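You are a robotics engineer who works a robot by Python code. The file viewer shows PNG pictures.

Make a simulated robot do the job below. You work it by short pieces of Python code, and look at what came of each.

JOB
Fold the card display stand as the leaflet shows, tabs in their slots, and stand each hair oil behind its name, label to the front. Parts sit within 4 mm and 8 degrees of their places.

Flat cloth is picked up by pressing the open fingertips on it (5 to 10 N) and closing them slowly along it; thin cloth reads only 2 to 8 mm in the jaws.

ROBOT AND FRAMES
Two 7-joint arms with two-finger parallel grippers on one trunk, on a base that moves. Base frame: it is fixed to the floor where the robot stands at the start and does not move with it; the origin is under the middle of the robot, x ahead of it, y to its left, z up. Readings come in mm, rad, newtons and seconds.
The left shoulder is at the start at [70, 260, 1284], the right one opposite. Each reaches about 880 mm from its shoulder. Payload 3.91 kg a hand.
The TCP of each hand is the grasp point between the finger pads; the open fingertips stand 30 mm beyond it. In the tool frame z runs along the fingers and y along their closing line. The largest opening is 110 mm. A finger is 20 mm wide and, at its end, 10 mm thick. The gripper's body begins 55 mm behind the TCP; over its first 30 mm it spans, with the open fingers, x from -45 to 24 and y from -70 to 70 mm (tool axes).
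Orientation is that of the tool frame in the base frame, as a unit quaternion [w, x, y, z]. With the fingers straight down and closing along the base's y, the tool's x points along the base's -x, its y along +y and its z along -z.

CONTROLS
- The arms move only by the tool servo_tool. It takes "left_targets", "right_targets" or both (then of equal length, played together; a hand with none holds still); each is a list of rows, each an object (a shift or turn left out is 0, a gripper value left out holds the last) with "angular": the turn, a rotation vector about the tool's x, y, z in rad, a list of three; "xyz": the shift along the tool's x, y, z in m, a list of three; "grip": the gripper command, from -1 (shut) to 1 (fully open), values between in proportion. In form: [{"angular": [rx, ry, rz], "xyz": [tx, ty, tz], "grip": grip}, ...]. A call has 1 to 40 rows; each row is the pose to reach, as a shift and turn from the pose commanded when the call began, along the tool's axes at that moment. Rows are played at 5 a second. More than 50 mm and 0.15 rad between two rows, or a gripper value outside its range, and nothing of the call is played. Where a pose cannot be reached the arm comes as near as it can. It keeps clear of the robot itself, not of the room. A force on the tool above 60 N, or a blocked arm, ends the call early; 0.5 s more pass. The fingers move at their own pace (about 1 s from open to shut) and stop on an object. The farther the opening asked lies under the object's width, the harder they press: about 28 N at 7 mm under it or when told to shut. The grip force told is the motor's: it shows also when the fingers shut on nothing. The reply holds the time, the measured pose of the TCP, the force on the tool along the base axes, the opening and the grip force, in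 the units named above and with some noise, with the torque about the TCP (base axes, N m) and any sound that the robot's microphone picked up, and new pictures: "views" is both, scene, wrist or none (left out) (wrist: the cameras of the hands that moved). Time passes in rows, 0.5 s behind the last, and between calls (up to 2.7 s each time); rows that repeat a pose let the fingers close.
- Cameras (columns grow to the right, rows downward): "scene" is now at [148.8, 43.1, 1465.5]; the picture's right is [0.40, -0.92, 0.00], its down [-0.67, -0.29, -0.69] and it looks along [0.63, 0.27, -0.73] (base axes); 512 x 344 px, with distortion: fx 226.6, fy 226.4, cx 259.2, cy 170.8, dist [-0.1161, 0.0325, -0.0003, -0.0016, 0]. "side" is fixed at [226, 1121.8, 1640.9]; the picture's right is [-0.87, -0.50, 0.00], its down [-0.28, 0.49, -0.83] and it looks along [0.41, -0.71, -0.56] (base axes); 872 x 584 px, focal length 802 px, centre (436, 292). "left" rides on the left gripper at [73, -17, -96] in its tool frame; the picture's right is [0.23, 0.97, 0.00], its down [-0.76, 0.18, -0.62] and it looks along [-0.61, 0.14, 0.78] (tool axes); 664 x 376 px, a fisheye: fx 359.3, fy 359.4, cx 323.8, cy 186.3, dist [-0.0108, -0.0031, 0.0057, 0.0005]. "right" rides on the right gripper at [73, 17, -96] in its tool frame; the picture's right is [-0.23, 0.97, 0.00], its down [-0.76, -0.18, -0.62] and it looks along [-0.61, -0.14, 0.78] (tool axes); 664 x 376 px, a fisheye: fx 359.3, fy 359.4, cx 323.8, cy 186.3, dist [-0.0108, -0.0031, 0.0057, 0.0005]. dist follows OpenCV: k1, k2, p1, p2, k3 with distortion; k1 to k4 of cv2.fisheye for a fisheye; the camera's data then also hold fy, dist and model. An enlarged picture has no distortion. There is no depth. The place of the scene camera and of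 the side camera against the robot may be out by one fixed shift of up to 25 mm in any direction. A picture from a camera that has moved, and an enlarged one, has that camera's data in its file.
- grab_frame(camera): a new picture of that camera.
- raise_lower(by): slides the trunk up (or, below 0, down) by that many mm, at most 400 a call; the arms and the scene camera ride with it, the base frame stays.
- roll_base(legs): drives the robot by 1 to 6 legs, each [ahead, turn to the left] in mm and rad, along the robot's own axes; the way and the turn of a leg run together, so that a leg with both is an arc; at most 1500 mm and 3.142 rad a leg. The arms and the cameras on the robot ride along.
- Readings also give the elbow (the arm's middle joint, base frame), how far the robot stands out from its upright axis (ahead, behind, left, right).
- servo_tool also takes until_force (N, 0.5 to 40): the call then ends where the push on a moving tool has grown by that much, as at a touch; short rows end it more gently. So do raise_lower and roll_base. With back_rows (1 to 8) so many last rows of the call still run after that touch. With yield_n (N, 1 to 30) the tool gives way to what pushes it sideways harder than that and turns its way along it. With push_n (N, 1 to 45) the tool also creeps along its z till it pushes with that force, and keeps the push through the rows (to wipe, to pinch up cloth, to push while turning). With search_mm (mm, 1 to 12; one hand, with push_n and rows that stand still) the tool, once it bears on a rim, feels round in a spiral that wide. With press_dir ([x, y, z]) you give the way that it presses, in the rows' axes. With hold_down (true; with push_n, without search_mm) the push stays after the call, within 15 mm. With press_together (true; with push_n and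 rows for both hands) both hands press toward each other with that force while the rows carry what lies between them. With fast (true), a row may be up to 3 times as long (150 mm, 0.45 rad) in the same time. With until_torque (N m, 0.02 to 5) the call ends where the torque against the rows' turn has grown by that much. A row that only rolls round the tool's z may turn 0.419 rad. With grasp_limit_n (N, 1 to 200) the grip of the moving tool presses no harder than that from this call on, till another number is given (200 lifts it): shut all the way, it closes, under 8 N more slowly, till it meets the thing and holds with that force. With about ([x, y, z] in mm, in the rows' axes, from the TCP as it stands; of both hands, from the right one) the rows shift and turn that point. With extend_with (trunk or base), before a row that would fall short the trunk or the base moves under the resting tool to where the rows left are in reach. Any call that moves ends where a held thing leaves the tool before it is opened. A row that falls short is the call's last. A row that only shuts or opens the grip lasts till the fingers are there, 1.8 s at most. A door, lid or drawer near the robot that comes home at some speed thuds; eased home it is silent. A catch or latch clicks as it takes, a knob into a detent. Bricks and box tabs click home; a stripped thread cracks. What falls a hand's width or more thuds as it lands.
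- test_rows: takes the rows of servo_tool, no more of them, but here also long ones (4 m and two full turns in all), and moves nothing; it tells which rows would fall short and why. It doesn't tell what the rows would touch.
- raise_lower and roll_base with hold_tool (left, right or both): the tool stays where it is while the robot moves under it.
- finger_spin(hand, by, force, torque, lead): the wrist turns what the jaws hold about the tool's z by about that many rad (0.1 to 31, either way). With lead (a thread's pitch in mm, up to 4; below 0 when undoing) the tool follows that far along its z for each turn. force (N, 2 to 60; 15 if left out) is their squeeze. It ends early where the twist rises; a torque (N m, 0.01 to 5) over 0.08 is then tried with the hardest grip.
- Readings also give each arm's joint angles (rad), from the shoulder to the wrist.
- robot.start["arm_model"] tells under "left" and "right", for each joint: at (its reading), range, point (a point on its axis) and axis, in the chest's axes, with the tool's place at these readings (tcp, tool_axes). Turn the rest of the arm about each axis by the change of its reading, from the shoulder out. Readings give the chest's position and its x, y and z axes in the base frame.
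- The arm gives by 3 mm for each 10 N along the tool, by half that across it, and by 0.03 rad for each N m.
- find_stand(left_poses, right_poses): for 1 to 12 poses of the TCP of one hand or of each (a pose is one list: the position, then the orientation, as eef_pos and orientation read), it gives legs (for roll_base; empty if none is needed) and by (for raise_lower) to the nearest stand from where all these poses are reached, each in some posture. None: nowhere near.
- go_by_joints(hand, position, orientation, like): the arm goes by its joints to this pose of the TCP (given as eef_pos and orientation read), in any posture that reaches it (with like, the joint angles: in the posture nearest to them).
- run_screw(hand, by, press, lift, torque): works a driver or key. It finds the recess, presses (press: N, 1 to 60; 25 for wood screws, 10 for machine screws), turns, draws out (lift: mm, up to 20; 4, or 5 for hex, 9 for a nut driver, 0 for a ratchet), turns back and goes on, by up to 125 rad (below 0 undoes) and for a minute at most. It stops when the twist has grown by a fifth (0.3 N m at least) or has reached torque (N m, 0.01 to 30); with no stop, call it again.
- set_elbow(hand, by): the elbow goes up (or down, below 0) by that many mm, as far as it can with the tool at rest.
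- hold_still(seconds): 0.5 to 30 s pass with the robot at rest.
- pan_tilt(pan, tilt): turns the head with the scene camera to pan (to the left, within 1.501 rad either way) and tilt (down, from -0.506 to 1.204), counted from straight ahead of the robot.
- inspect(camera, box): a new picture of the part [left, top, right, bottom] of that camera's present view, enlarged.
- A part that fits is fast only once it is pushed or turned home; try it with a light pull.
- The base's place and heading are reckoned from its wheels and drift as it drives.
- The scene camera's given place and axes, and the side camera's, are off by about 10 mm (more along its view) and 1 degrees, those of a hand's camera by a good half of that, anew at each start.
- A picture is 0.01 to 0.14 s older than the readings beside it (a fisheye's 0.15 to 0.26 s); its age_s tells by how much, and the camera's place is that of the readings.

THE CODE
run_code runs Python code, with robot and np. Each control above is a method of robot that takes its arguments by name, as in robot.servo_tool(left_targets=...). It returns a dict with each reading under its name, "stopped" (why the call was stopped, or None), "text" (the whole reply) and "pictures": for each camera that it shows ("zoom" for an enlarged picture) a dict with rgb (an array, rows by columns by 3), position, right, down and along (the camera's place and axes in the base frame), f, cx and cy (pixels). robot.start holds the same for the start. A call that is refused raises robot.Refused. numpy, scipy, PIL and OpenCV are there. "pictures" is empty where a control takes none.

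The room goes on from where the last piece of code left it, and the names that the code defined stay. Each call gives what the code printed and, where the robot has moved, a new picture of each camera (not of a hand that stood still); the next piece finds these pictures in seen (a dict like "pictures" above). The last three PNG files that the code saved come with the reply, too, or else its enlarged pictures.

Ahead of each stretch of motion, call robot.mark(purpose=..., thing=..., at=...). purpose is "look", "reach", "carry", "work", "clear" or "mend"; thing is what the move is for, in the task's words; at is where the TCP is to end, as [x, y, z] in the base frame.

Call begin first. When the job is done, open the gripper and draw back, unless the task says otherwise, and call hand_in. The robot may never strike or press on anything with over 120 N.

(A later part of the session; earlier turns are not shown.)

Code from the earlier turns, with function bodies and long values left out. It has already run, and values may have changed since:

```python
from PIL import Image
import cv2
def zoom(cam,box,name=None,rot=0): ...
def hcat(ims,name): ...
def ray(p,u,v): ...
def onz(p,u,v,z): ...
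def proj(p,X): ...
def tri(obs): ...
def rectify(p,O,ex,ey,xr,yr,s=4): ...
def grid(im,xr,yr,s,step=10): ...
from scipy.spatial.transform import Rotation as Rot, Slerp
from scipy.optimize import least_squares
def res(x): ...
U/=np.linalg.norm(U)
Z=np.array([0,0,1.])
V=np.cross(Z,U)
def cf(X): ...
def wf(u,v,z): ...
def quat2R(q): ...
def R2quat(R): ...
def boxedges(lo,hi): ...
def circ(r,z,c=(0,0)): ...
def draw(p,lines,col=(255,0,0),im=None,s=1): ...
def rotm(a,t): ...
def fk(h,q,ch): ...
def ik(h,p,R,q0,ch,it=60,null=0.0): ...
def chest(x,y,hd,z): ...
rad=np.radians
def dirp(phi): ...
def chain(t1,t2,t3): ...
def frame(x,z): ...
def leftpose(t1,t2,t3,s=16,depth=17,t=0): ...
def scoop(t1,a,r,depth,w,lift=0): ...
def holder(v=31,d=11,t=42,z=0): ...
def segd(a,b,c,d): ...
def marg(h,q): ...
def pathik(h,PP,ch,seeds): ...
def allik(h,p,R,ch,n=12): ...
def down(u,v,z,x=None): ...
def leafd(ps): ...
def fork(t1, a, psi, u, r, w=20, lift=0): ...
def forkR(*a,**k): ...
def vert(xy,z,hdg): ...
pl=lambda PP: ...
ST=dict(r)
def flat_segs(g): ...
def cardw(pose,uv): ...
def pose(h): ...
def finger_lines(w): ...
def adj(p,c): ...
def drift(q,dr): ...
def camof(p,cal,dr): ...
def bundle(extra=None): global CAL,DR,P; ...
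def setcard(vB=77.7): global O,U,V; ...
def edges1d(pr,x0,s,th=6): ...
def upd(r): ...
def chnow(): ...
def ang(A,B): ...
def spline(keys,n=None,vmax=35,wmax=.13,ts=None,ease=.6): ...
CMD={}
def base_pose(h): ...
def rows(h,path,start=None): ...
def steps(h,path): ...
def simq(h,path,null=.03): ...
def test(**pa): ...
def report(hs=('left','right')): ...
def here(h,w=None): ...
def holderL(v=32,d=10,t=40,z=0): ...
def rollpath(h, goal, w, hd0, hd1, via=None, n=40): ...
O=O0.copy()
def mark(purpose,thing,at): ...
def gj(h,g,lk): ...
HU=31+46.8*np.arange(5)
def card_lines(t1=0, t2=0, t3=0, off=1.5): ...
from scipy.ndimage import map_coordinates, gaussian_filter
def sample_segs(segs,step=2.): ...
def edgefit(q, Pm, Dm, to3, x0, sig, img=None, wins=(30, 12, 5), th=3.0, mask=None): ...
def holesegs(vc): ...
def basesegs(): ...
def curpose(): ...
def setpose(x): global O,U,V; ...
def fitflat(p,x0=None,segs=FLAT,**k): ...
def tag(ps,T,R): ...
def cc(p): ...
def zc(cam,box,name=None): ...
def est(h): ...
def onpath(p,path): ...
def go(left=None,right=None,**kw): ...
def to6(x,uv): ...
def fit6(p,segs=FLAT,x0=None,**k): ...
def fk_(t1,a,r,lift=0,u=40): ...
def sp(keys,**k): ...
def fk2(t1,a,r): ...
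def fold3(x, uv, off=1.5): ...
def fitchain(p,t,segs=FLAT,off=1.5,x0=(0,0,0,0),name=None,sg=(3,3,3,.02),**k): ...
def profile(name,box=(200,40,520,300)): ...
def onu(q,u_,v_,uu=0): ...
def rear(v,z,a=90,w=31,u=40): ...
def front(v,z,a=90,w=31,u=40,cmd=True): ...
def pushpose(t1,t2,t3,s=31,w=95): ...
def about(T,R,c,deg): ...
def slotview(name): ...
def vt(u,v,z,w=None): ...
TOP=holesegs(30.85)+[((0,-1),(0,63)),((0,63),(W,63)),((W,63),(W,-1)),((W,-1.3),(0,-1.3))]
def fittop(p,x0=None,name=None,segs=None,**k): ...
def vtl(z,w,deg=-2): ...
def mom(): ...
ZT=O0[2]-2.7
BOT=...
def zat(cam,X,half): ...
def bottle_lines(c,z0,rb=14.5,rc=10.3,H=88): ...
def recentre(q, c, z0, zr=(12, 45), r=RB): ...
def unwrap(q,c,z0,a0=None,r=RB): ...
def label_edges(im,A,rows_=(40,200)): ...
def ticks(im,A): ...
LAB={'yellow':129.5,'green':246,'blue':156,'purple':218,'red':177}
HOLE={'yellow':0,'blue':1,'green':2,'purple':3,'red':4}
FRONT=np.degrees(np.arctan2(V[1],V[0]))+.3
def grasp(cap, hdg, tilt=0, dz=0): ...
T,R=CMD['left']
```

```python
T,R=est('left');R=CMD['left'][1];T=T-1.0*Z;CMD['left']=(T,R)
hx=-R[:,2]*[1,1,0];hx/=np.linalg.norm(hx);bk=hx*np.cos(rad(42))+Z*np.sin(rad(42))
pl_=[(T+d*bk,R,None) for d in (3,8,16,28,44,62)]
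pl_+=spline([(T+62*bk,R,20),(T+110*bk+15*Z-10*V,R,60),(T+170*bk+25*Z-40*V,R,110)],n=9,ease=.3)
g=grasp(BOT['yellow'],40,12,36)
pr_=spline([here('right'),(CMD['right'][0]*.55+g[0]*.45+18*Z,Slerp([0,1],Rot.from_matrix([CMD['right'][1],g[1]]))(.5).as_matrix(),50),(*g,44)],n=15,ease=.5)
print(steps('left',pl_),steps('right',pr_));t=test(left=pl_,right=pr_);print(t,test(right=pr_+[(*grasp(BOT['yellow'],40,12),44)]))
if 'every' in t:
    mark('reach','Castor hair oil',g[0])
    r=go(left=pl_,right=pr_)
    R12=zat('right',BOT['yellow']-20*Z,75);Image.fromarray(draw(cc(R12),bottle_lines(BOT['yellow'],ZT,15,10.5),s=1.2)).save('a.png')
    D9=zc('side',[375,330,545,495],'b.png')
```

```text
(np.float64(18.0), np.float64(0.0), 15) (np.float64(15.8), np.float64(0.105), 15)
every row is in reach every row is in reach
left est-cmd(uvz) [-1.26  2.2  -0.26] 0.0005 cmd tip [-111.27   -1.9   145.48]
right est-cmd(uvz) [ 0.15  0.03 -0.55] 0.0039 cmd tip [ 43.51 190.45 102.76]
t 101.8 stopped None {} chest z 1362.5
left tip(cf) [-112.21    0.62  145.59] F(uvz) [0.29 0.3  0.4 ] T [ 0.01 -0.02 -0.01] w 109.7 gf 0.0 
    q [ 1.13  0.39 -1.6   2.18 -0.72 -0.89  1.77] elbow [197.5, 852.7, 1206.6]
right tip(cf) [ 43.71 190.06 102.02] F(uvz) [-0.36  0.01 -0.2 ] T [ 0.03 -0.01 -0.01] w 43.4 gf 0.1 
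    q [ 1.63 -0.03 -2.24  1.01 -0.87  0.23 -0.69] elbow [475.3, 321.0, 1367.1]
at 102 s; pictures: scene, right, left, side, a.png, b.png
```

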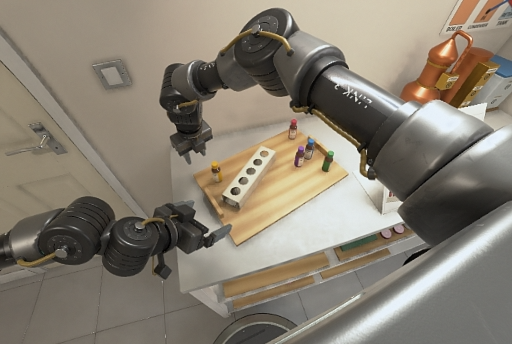

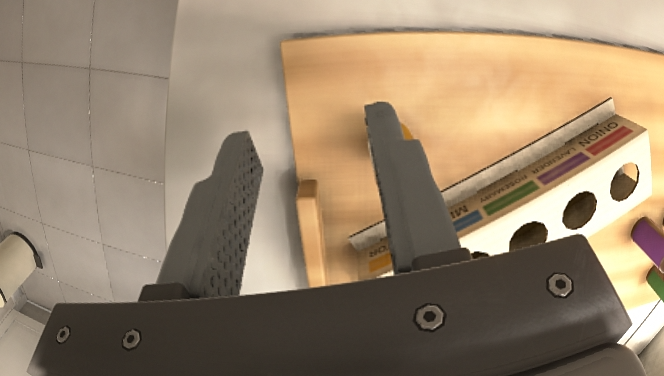

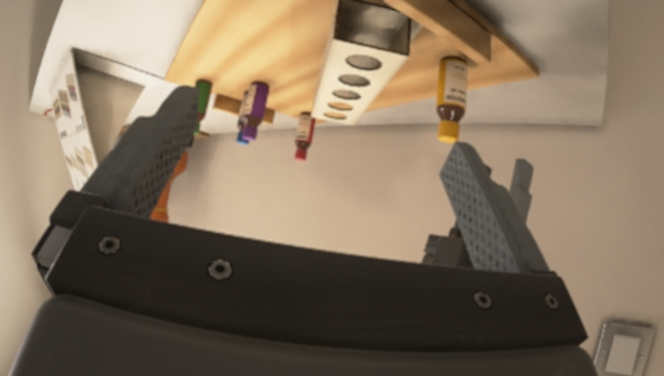

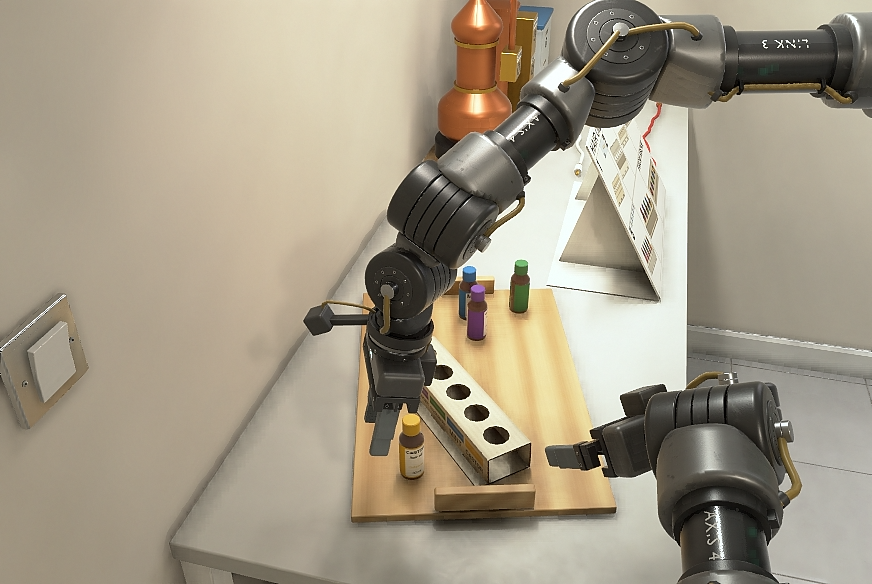

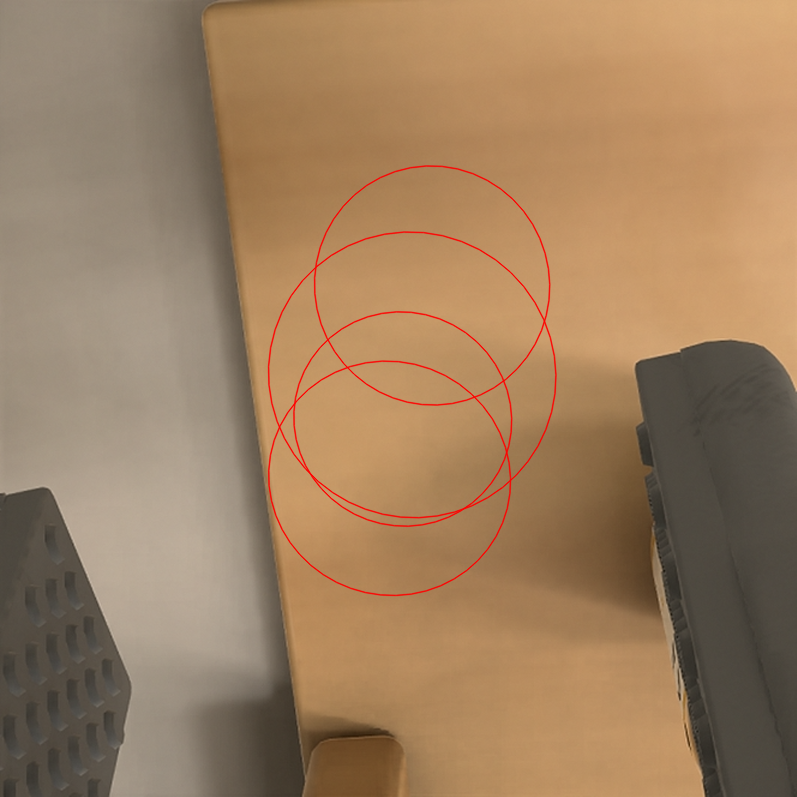

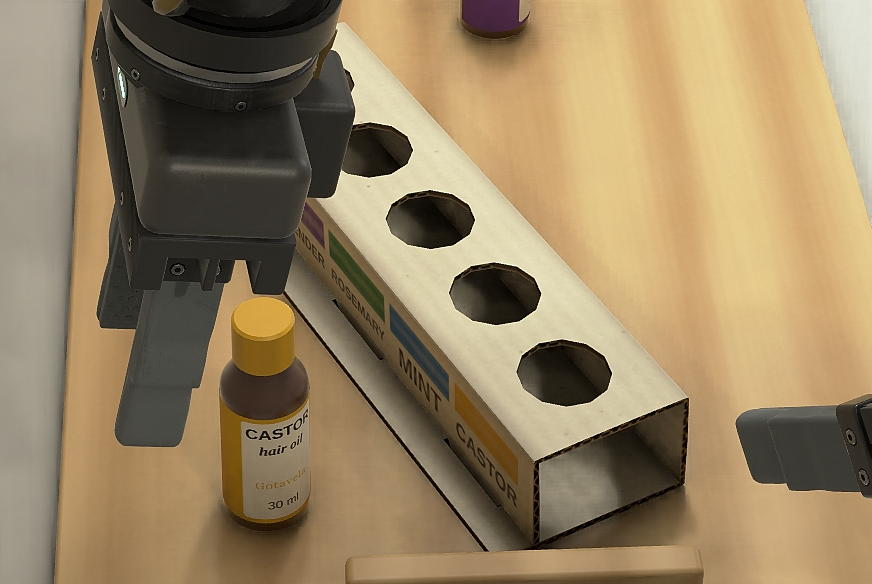

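```python
ZC=958.95
c=onz(cc(D9),263,317,ZC);print(c,cf(c),c-BOT['yellow']);BOT['yellow']=c
def measure_label(k,cams=('side','scene'),name='a.png',z0=None,c=None):
    ims=[];c=BOT[k] if c is None else c;z0=ZT if z0 is None else z0
    for cam in cams:
        p=zat(cam,c-44*Z,{'side':45,'scene':16}.get(cam,70));q=cc(p);c2,sh,rr_=recentre(q,c,z0,(70,82),10.5);im,A,av=unwrap(q,c2,z0,r=15.2)
        print(k,cam,'shift',sh,rr_,'view',round(av),label_edges(im,A));ims.append(ticks(im,A))
    if name: hcat(ims,name)
measure_label('yellow')
xs=fittop(D9,name='b.png')
```

```text
[611.63 494.86 958.95] [ 64.23 133.32  84.62] [-11.1  -58.44   0.03]
yellow side shift -0.25 10.65 view 122 ((90.0, np.float64(8.4)), (175.75, np.float64(-0.5)))
yellow scene shift -0.4 10.5 view 196 ((177.25, np.float64(0.5)), (202.25, np.float64(-7.7)))
side top origin [ 3.87 -1.04 37.43] yaw 0.72 mid hole [128.07  31.37  37.43] (451, 426, 0.47)
at 102 s; pictures: a.png, b.png
```

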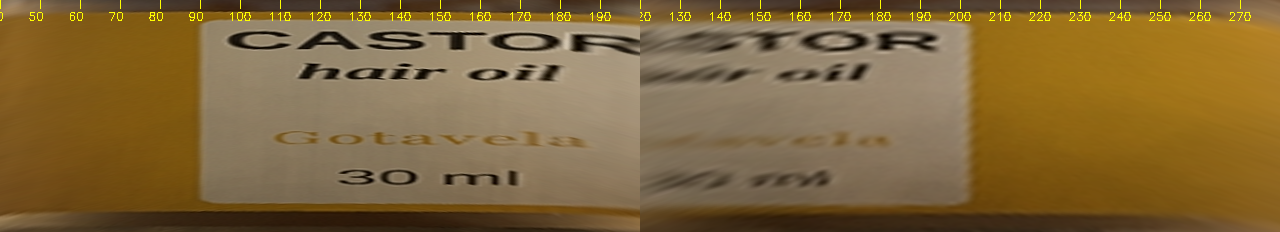

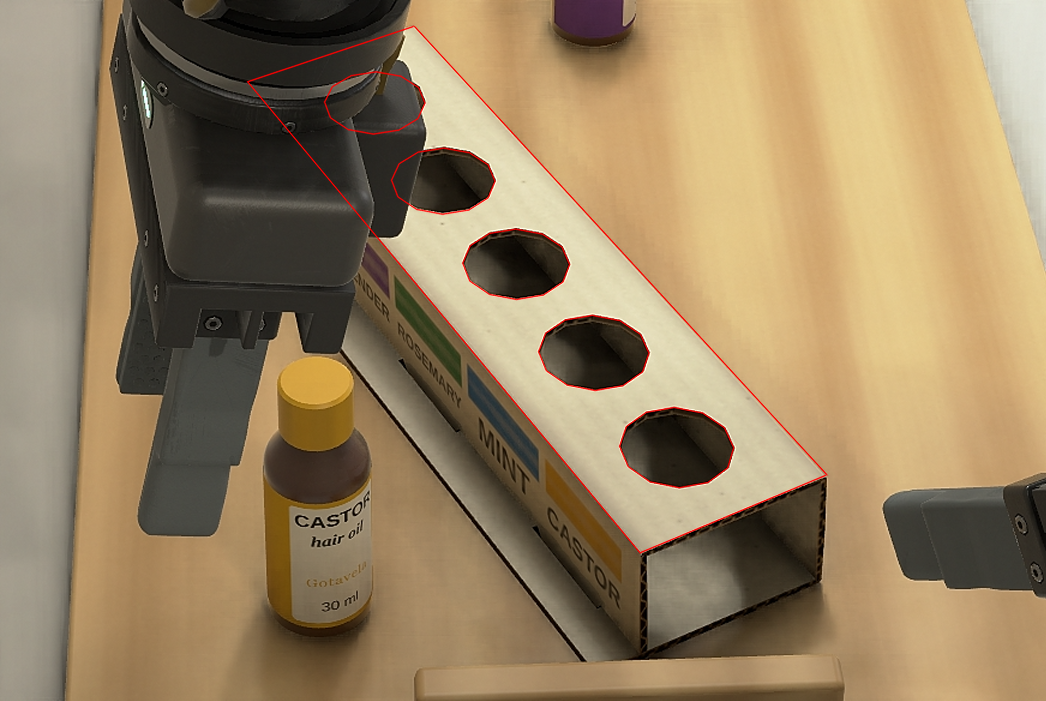

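```python
LAB['yellow']=146.5;FRONT=58.8
g=grasp(BOT['yellow'],48,0,28)
p=spline([here('right'),(*g,44)],n=7)
print(test(right=p+[(*grasp(BOT['yellow'],48,0),44)]))
mark('reach','Castor hair oil',grasp(BOT['yellow'],48,0)[0])
r=go(right=[(a,b,None) for a,b,_ in p])
def capfit(p,c,name=None):
    # fit the cap's outline (top rim, far half; bottom rim, near half) by colour edges
    q=cc(p);img=gaussian_filter(q['rgb'].astype(float),(1.2,1.2,0));x=np.array(c,float)
    for win in (40,15,6):
        av=np.arctan2(*(q['position'][:2]-x[:2])[::-1]);A=av+np.pi+rad(np.arange(-85,86,4));N=np.stack([np.cos(A),np.sin(A),0*A],1);M=10.5*N-1.2*Z
        uv=proj(q,x+M);n=proj(q,x+M+.3*N)-uv;t=proj(q,x+M+.3*np.cross(Z,N))-uv;t/=np.linalg.norm(t,axis=1)[:,None];n-=t*(n*t).sum(1)[:,None];n/=np.linalg.norm(n,axis=1)[:,None]
        s=np.arange(-win,win+.01,.5);S=uv[:,None]+n[:,None]*s[None,:,None]
        g=np.sqrt(sum(np.gradient(map_coordinates(img[...,i],[S[...,1],S[...,0]],order=1,mode='nearest'),axis=1)**2 for i in range(3)))
        tg=uv+n*s[g.argmax(1)][:,None]
        f=lambda x:np.append(((proj(q,x+M)-tg)*n).sum(1),(x[2]-c[2])/.2)
        x=least_squares(f,x,loss='cauchy',f_scale=max(1,win/6)).x
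    print('cap off (tool)',p['R'].T@(x-c),'res',round(float(np.median(abs(f(x)))),2))
    if name: Image.fromarray(draw(q,bottle_lines(x,x[2]-88,15.1,10.5),s=1.2)).save(name)
    return x
R12=zat('right',BOT['yellow']-20*Z,75);cx=capfit(R12,BOT['yellow'],'a.png')
```

```text
every row is in reach
right est-cmd(uvz) [-1.8  -0.79 -0.79] 0.005 cmd tip [ 64.23 133.32  94.62]
t 104.4 stopped None {} chest z 1363.3
left tip(cf) [-112.28    0.54  145.51] F(uvz) [ 0.73 -0.61  0.2 ] T [-0.01 -0.01 -0.02] w 109.7 gf 0.1 
    q [ 1.13  0.39 -1.61  2.18 -0.71 -0.89  1.76] elbow [195.9, 853.8, 1207.7]
right tip(cf) [ 62.62 132.31  93.27] F(uvz) [-0.37 -0.93 -0.5 ] T [ 0.07 -0.    0.01] w 43.4 gf 0.1 
    q [ 1.6   0.01 -2.19  0.94 -1.06  0.37 -0.99] elbow [484.4, 308.0, 1358.2]
cap off (tool) [ 2.9   0.98 -4.13] res 0.16
at 104 s; pictures: scene, right, side, a.png
```

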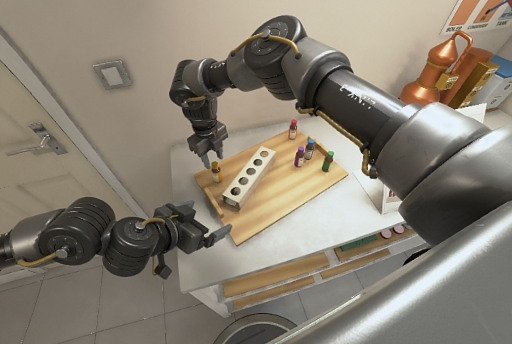

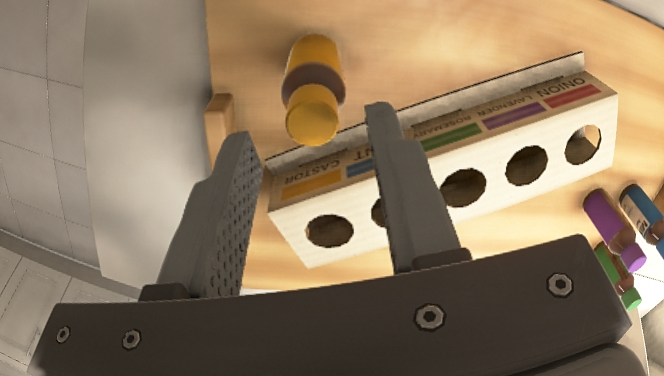

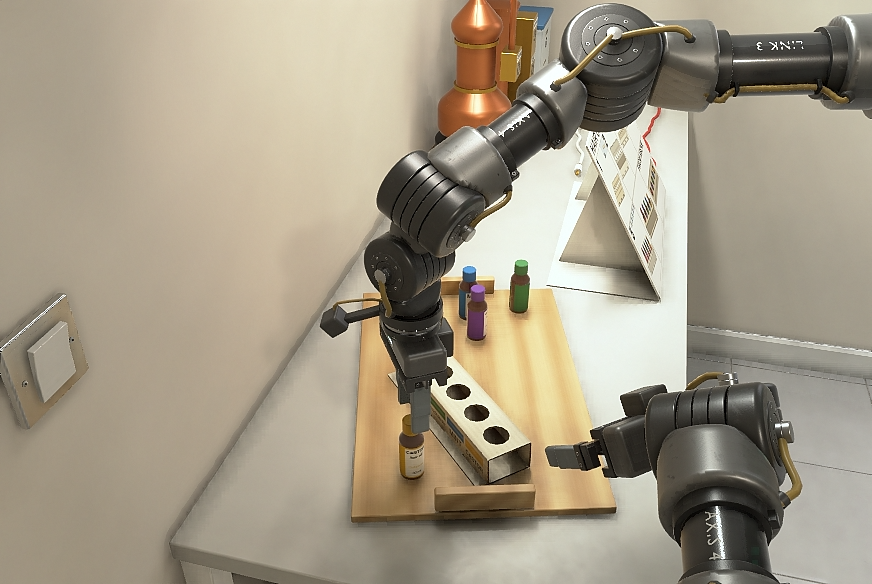

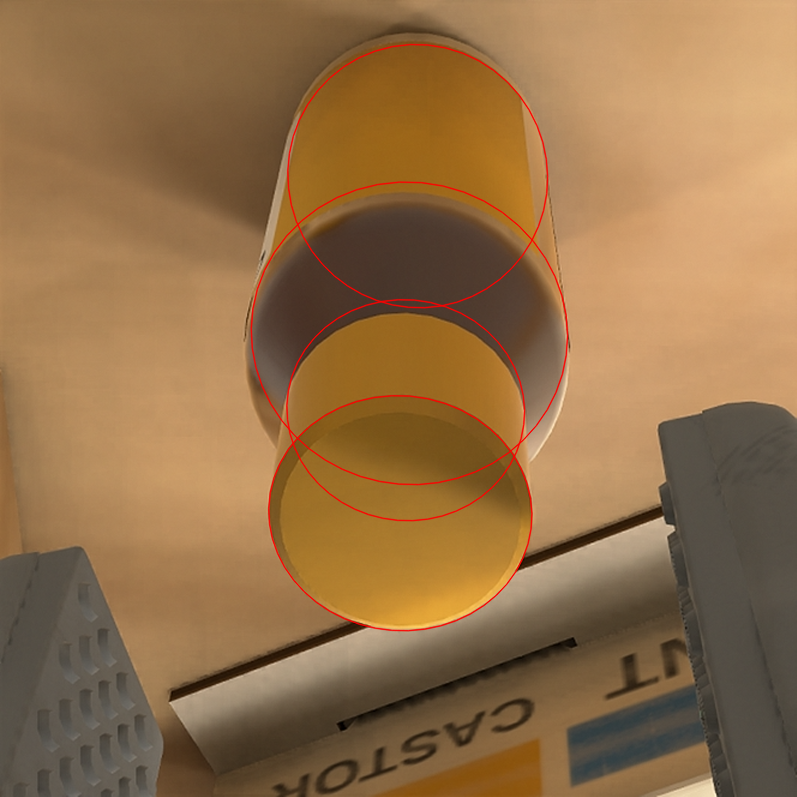

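```python
import inspect as _i
def capfit(p,c,name=None):
    q=cc(p);img=gaussian_filter(q['rgb'].astype(float),(1.2,1.2,0));x=np.array([c[0],c[1],10.8])
    for win in (40,15,6):
        av=np.arctan2(*(q['position'][:2]-x[:2])[::-1]);A=av+np.pi+rad(np.arange(-85,86,4));N=np.stack([np.cos(A),np.sin(A),0*A],1)
        X=lambda x:np.array([x[0],x[1],c[2]-1.2])+x[2]*N
        uv=proj(q,X(x));n=proj(q,X(x)+.3*N)-uv;t=proj(q,X(x)+.3*np.cross(Z,N))-uv;t/=np.linalg.norm(t,axis=1)[:,None];n-=t*(n*t).sum(1)[:,None];n/=np.linalg.norm(n,axis=1)[:,None]
        s=np.arange(-win,win+.01,.5);S=uv[:,None]+n[:,None]*s[None,:,None]
        g=np.sqrt(sum(np.gradient(map_coordinates(img[...,i],[S[...,1],S[...,0]],order=1,mode='nearest'),axis=1)**2 for i in range(3)))
        tg=uv+n*s[g.argmax(1)][:,None]
        f=lambda x:np.append(((proj(q,X(x))-tg)*n).sum(1),(x[2]-10.8)/.05)
        x=least_squares(f,x,loss='cauchy',f_scale=max(1,win/6)).x
    o=np.array([x[0],x[1],c[2]])
    print('cap off (tool)',p['R'].T@(o-c),'r',round(x[2],2),'res',round(float(np.median(abs(f(x)))),2))
    if name: Image.fromarray(draw(q,bottle_lines(o,o[2]-88,15.2,x[2]),s=1.2)).save(name)
    return o
cx=capfit(R12,BOT['yellow'])
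R13=zc('right',[260,70,630,290]);xt=fittop(R13,wins=(14,7,4))
ZTOP=O[2]+40.6
HOLEP=lambda i:wf(HU[i]+.6,32.3+(HU[i]-124)*.008,40.6)
def nog(p): return [(a,b,None) for a,b,_ in p]
def pick(k,cap,hd,tilt=0):
    g=grasp(cap,hd,tilt);mark('reach',NAME[k],g[0])
    p=nog(spline([here('right'),(*g,44)],n=5))+[(*g,0)]*2
    return go(right=p,grasp_limit_n=15)
def carrypath(k,cap,hd,rot,tilt=0,hi=62,n=None,via=None):
    h=HOLEP(HOLE[k]);end=np.array([h[0],h[1],cap[2]]);dz=ZTOP+7-ZT
    mid=(cap+end)/2 if via is None else np.array([via[0],via[1],cap[2]])
    bz=lambda s:(1-s)**2*cap+2*s*(1-s)*mid+s*s*end
    ks=[here('right',0)]+[(*grasp(bz(s),hd+rot*a,tilt,z),0) for s,a,z in ((0,.03,14),(.03,.2,hi*.75),(.25,.42,hi),(.6,.66,hi+2),(.92,.9,(hi+dz)/2+4),(1,1,dz))]
    return nog(spline(ks,n=n,vmax=24,wmax=.135,ease=.3))
NAME={'yellow':'Castor hair oil','blue':'Mint hair oil','green':'Rosemary hair oil','purple':'Lavender hair oil','red':'Onion hair oil'}
r=pick('yellow',cx,48)
if 17<ST['right_width']<24:
    p=carrypath('yellow',cx,48,FRONT-LAB['yellow']);print(steps('right',p));t=test(right=p);print(t)
    if 'every' in t:
        mark('carry',NAME['yellow'],p[-1][0]-48*Z);r=go(right=p)
        T,R=CMD['right'];R14=zat('right',T-85*Z,85)
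        im=draw(cc(R14),[circ(15.2,T[2]-12-88+z,T[:2]) for z in (2,52)],s=1.2);Image.fromarray(im).save('a.png')
        Dz=zat('side',T-70*Z,50);Image.fromarray(Dz['rgb']).save('b.png')
```

```text
cap off (tool) [ 0.76  0.34 -0.  ] r 10.85 res 0.2
right top origin [ 0.17  2.7  40.61] yaw 0.17 mid hole [124.68  33.92  40.61] (476, 378, 0.43)
right est-cmd(uvz) [-0.93 -0.62 -0.22] 0.0054 cmd tip [ 64.7  134.01  66.62]
t 107.5 stopped None {'left_mean force': [0.05, 0.49, -0.29], 'right_mean force': [0.13, -0.05, 0.08]} chest z 1363.3
left tip(cf) [-112.16    0.54  145.59] F(uvz) [-0.02  0.22  0.2 ] T [ 0.02 -0.03 -0.02] w 109.7 gf 0.1 
    q [ 1.13  0.39 -1.61  2.18 -0.71 -0.89  1.76] elbow [195.9, 853.8, 1207.7]
right tip(cf) [ 63.72 133.08  66.07] F(uvz) [ 0.3  -0.87  0.6 ] T [-0.02 -0.01 -0.01] w 21.1 gf 12.8 
    q [ 1.54 -0.02 -2.22  0.87 -1.03  0.38 -1.01] elbow [478.2, 317.3, 1332.8]
(np.float64(14.9), np.float64(0.128), 14)
every row is in reach
right est-cmd(uvz) [-0.92 -0.93  0.42] 0.0068 cmd tip [ 31.6   31.56 117.82]
t 110.7 stopped None {} chest z 1363.3
left tip(cf) [-111.93    0.56  145.49] F(uvz) [-0.88  0.28  0.2 ] T [-0.04 -0.01 -0.01] w 109.7 gf 0.0 
    q [ 1.13  0.39 -1.61  2.18 -0.71 -0.89  1.76] elbow [195.9, 853.8, 1207.7]
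right tip(cf) [ 30.96  30.46 117.47] F(uvz) [-0.03 -0.72 -0.3 ] T [ 0.01 -0.   -0.02] w 21.1 gf 12.7 
    q [ 1.62  0.31 -1.94  1.6  -1.21  0.03  0.81] elbow [517.8, 202.4, 1370.1]
at 111 s; pictures: scene, right, side, a.png, b.png
```

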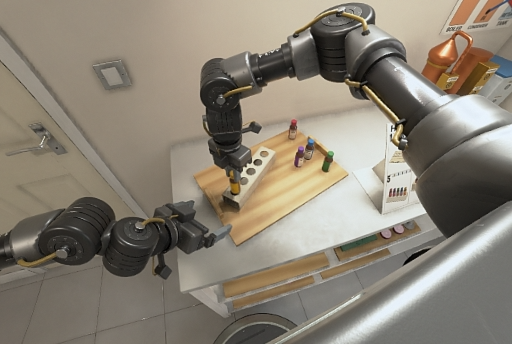

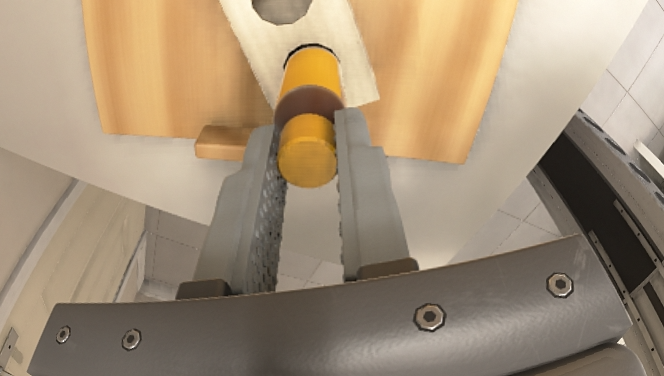

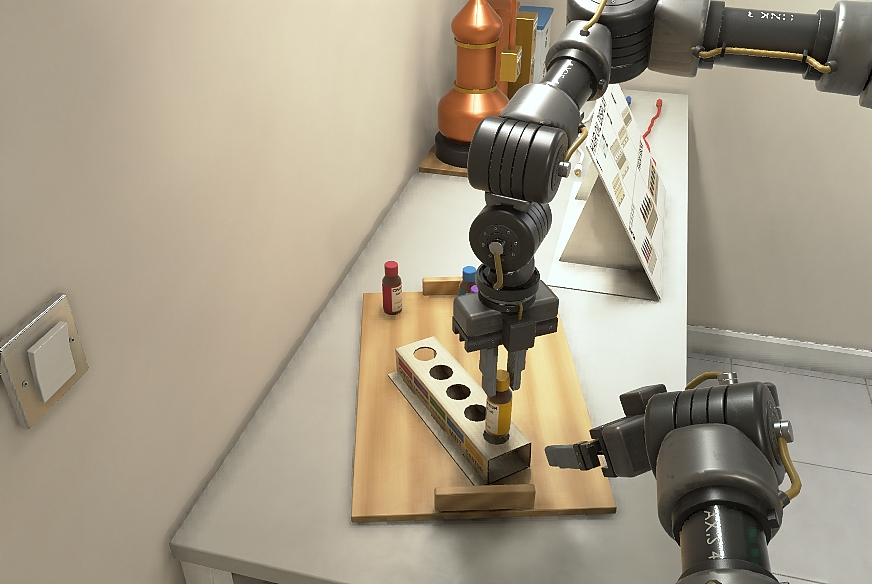

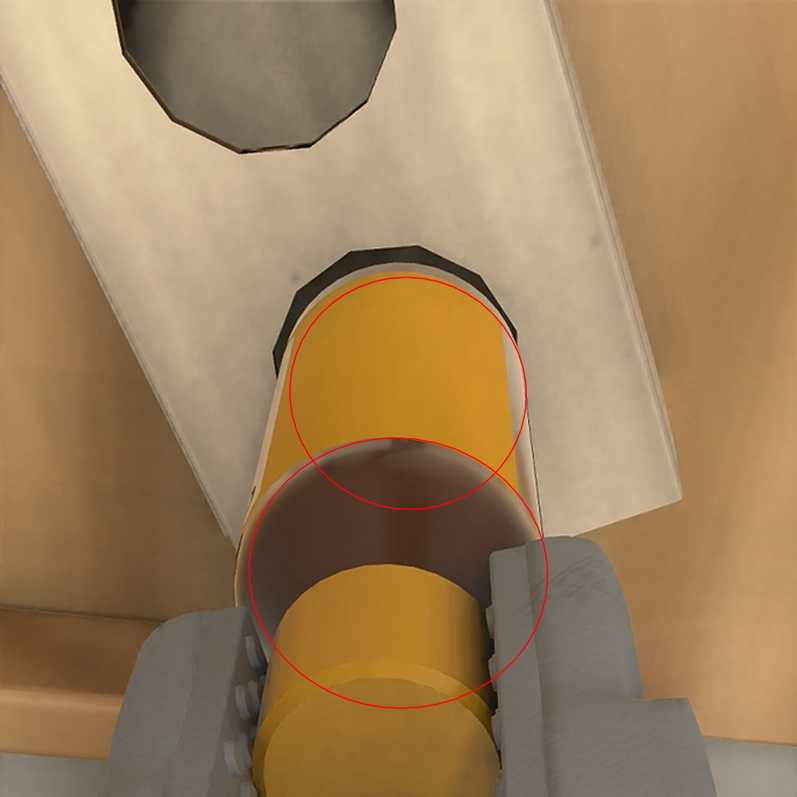

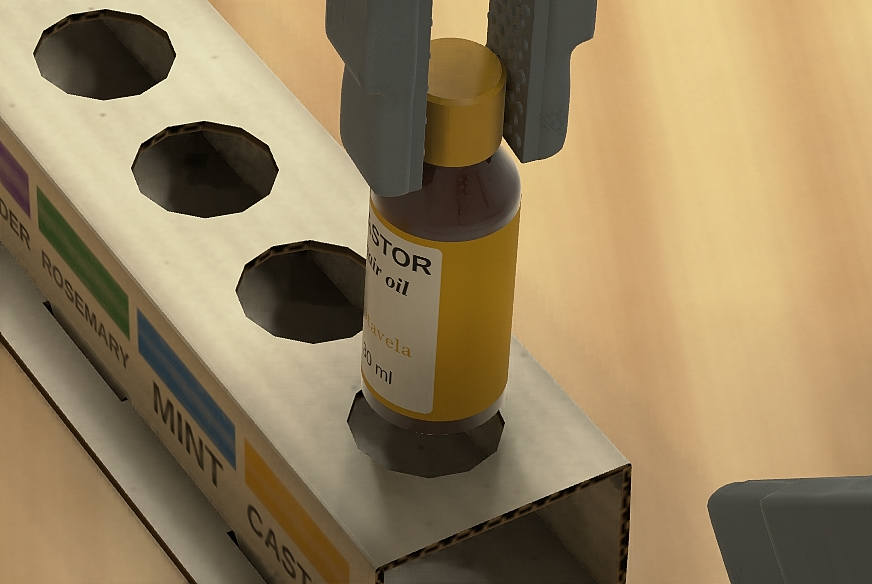

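```python
def lateral(q,c,z0,zr,r=15.3,show=None):
    d=c[:2]-q['position'][:2];D=np.linalg.norm(d);d/=D;t=np.array([d[1],-d[0],0]);re=r/np.sqrt(1-(r/D)**2)
    im0=rectify(q,np.array([c[0],c[1],z0]),t,Z,(-22,22),zr,10);im=im0.astype(float)
    g=np.linalg.norm(np.gradient(gaussian_filter(im,(2,1.2,0)),axis=1),axis=2);g=np.median(g,0);xs=np.arange(-22,22,.1)
    best=max(((np.sqrt(np.interp(o-w,xs,g))+np.sqrt(np.interp(o+w,xs,g)),o,w) for o in np.arange(-5,5,.05) for w in re+np.arange(-.4,.45,.1)))
    if show is not None:
        for e in (best[1]-best[2],best[1]+best[2]): cv2.line(im0,(int((e+22)*10),0),(int((e+22)*10),25),(255,0,0),1)
        show.append(im0[::-1])
    return t,best[1],best[2]
def align(k,zb,cams=('side','scene','right'),name='a.png',zr=(7,24)):
    A=[];b=[];show=[];h0=HOLEP(HOLE[k]);out={}
    for cam in cams:
        p=zat(cam,h0+12*Z,{'side':55,'scene':22,'right':110,'left':70}[cam]);x0=curpose();x0[:3]=wf(0,1,40.6)
        x,info=edgefit(cc(p),*sample_segs(TOP),cardw,x0,[5,5,.01,.03],wins=(20,9,4) if cam!='scene' else (12,6,3))
        h=cardw(x,[HU[HOLE[k]],30.85]);t,o,w=lateral(cc(p),h,zb,zr,show=show);A.append(t[:2]);b.append(o)
        print(' ',cam,'hole',cf(h),'yaw',round(np.degrees(x[3])+90,1),info,'across',np.array([U,V])@t,'off',round(o,2),'r',round(w,2));out[cam]=(p,x,h)
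    e=np.linalg.lstsq(np.array(A),np.array(b),rcond=None)[0];print('  res',np.array(A)@e-b);e=np.append(e,0);print('  bottle-hole (u,v)',np.array([U,V])@e)
    p,x,h=out['side'];q=cc(p);t,o,w=lateral(q,h+e,zb,(25,45));im,An,av=unwrap(q,h+e+t*o,zb,r=15.3);le=label_edges(im,An)
    print('  label edge',le[1],'-> label minus front',round(le[1][0]-56.5-(np.degrees(x[3])+90),1))
    if name:
        top=np.concatenate(show,1);Image.fromarray(np.concatenate([top,np.pad(ticks(im,An),((0,0),(0,top.shape[1]-im.shape[1]),(0,0)))],0)).save(name)
    return e,le[1][0]-56.5-(np.degrees(x[3])+90)
e,da=align('yellow',ZTOP+7)
```

```text
side hole [31.5  31.91 40.6 ] yaw 58.9 (304, 263, 0.38) across [-0.56 -0.83] off 1.2 r 15.5
  scene hole [31.19 32.28 40.6 ] yaw 58.8 (249, 237, 0.05) across [ 0.67 -0.75] off 2.5 r 15.51
  right hole [31.87 32.73 40.6 ] yaw 57.5 (132, 96, 0.77) across [0.44 0.9 ] off -0.85 r 15.77
  res [-0.33 -0.05 -0.35]
  bottle-hole (u,v) [ 1.42 -2.02]
  label edge (114.25, np.float64(-9.4)) -> label minus front -1.2
at 111 s; pictures: a.png
```

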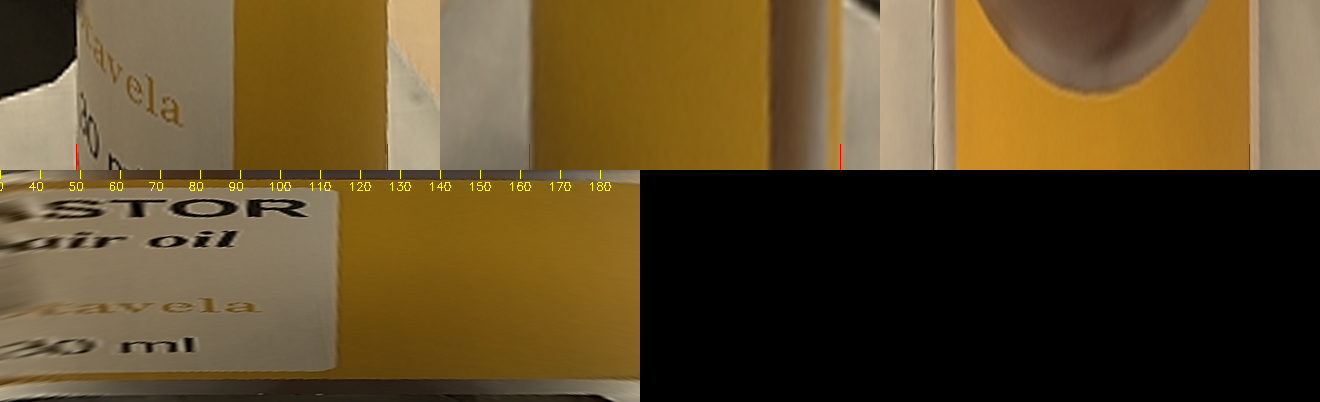

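```python
def insert(k,e,da,drop=48):
    T,R=CMD['right'];c=T+22*R[:,2];Q=rotm(Z,-rad(da));T2=c+Q@(T-c)-e;R2=Q@R
    p=[((T+T2)/2-.7*Z,Slerp([0,1],Rot.from_matrix([R,R2]))(.5).as_matrix(),None)]
    p+=[(T2-d*Z,R2,None) for d in [2,4.5,7,9.5,13]+list(np.arange(18,drop-4,5.))+list(np.arange(drop-2.5,drop+6,1.5))]
    mark('carry',NAME[k],T2-drop*Z);r=go(right=p,until_force=3);went=T[2]-CMD['right'][0][2];print('went down',round(went,1));return went
went=insert('yellow',e,da)
Dz=zat('side',HOLEP(0),55);Image.fromarray(Dz['rgb']).save('b.png')
Lz=zc('left',[320,0,430,110],'c.png')
```

```text
right est-cmd(uvz) [-0.07 -0.95 -0.  ] 0.0044 cmd tip [30.18 33.57 69.14]
t 114.5 stopped stopped in row 17 (right hand): the force on the tool changed by as much as was asked; the commanded pose now lies on the row's line, as far along as the tool got {} chest z 1363.3
left tip(cf) [-112.16    0.54  145.49] F(uvz) [-0.3  -0.66 -0.3 ] T [ 0.01  0.01 -0.02] w 109.7 gf 0.0 
    q [ 1.13  0.39 -1.61  2.18 -0.71 -0.89  1.76] elbow [192.5, 854.9, 1208.5]
right tip(cf) [30.12 32.67 69.37] F(uvz) [-0.27  1.01  0.8 ] T [-0.01 -0.01  0.  ] w 21.1 gf 13.0 
    q [ 1.53  0.29 -1.97  1.51 -1.15 -0.02  0.73] elbow [513.7, 208.8, 1338.2]
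went down 48.7
at 115 s; pictures: scene, right, side, b.png, c.png
```

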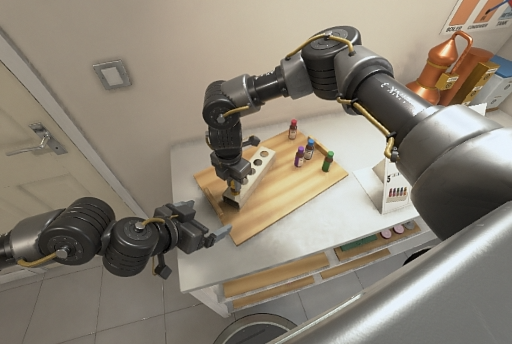

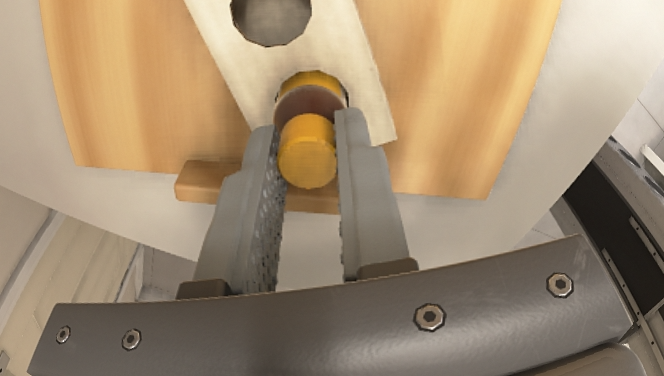

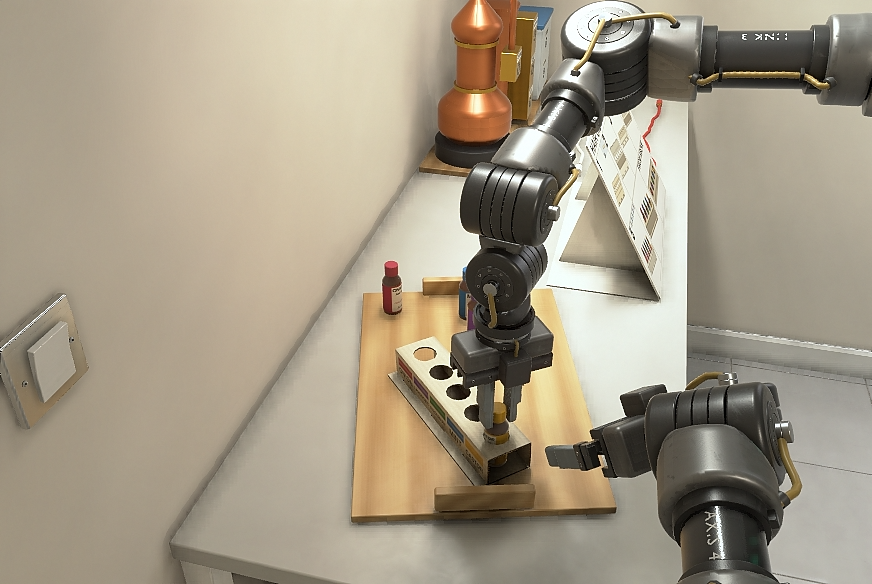

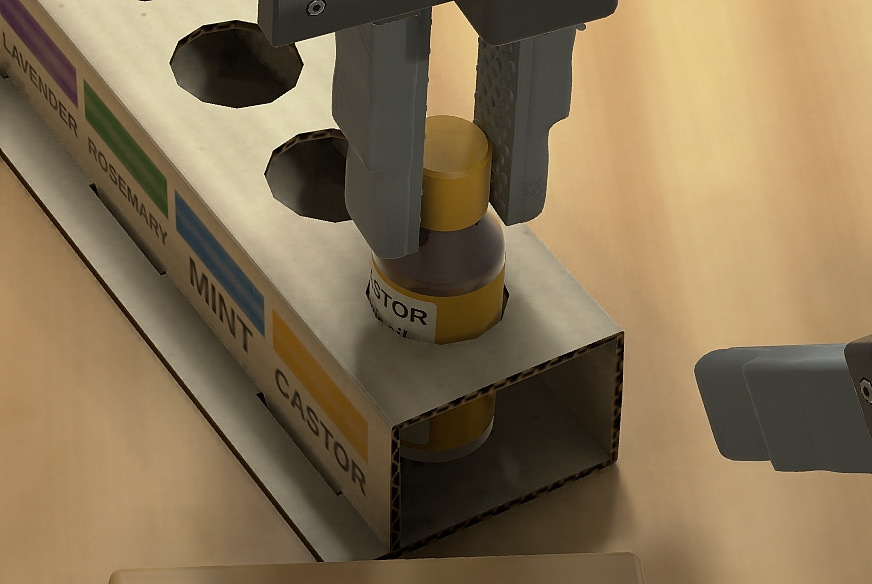

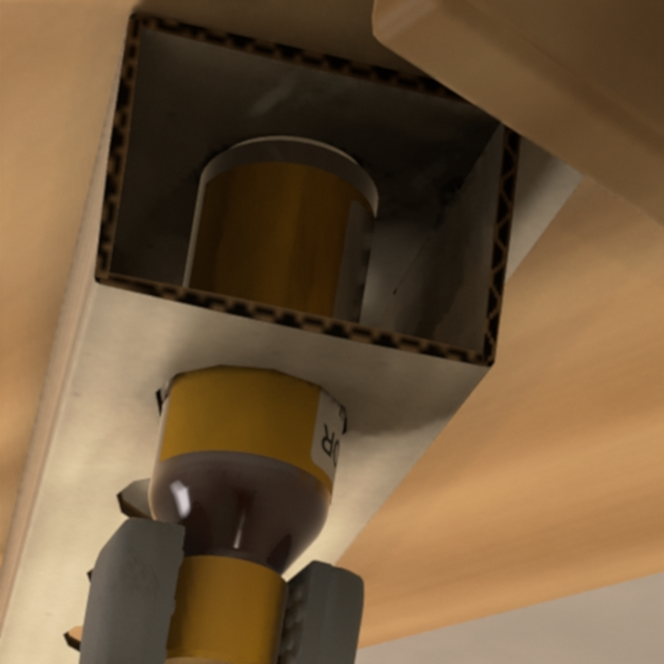

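```python
def hdg_now(): x=CMD['right'][1][:,0];return np.degrees(np.arctan2(x[1],x[0]))
def release(k):
    T,R=CMD['right'];p=[(T,R,40)]+[(T+d*Z,R,40) for d in (3,12,24,34)]
    mark('clear',NAME[k],p[-1][0]);return go(right=p)
def reachpath(k,hd,n=None):
    T,R=CMD['right'];h0=hdg_now();g=grasp(BOT[k],hd,0,30);ks=[(T,R,0)]
    for s in (.25,.5,.75,1): ks.append((*vert(T*(1-s)+g[0]*s,T[2]*(1-s)+g[0][2]*s+50*s*(1-s),h0+(hd-h0)*s),0))
    return nog(spline(ks,n=n,vmax=30,wmax=.13,ease=.35))
def relocate(k):
    for cam in ('side','scene'):
        q=cc(zat(cam,BOT[k]-44*Z,{'side':45,'scene':16}[cam]));print(' ',k,cam,recentre(q,BOT[k],ZT,(70,82),10.7)[1:])
def reach(k,hd):
    p=reachpath(k,hd);print(steps('right',p));t=test(right=p+[(*grasp(BOT[k],hd),None)]);print(t)
    if 'every' not in t: return None
    mark('reach',NAME[k],grasp(BOT[k],hd)[0]);go(right=p)
    return capfit(zat('right',BOT[k]-20*Z,75),BOT[k],'a.png')
release('yellow')
relocate('green')
cx=reach('green',-135)
measure_label('green',name='b.png')
```

```text
right est-cmd(uvz) [-1.04 -1.38 -0.11] 0.0044 cmd tip [ 30.18  33.57 103.14]
t 116.2 stopped None {} chest z 1363.3
left tip(cf) [-112.24    0.48  145.59] F(uvz) [-0.09  0.53 -0.9 ] T [0.02 0.04 0.04] w 109.7 gf 0.1 
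    q [ 1.13  0.39 -1.61  2.18 -0.71 -0.89  1.76] elbow [192.5, 854.9, 1208.5]
right tip(cf) [ 29.42  31.89 103.07] F(uvz) [0.18 0.47 0.6 ] T [-0.02 -0.01 -0.06] w 40.1 gf 0.0 
    q [ 1.58  0.3  -1.94  1.57 -1.21  0.01  0.77] elbow [518.2, 207.2, 1355.9]
  green side (np.float64(-0.05), np.float64(12.45))
  green scene (np.float64(0.25), np.float64(10.45))
(np.float64(25.3), np.float64(0.123), 16)
every row is in reach
right est-cmd(uvz) [-0.03  1.14  0.22] 0.0038 cmd tip [ 301.09 -180.27   96.65]
t 120.4 stopped None {} chest z 1364.2
left tip(cf) [-111.86    0.25  145.59] F(uvz) [0.15 0.33 0.  ] T [-0.02  0.03 -0.03] w 109.7 gf 0.0 
    q [ 1.13  0.39 -1.61  2.18 -0.7  -0.89  1.76] elbow [192.5, 854.9, 1208.5]
right tip(cf) [ 300.8  -179.92   96.87] F(uvz) [ 0.35 -0.37  0.3 ] T [ 0.02  0.   -0.02] w 40.1 gf 0.1 
    q [ 1.52  0.97 -1.86  1.41 -1.24  0.03  1.64] elbow [479.1, -37.8, 1344.8]
cap off (tool) [ 1.61 -1.49  0.  ] r 10.78 res 0.03
green side shift 0.1 10.7 view 113 ((46.0, np.float64(2.3)), (50.25, np.float64(-1.0)))
green scene shift 0.35 10.35 view 154 ((190.25, np.float64(6.2)), (75.75, np.float64(-1.1)))
at 120 s; pictures: scene, right, side, a.png, b.png
```

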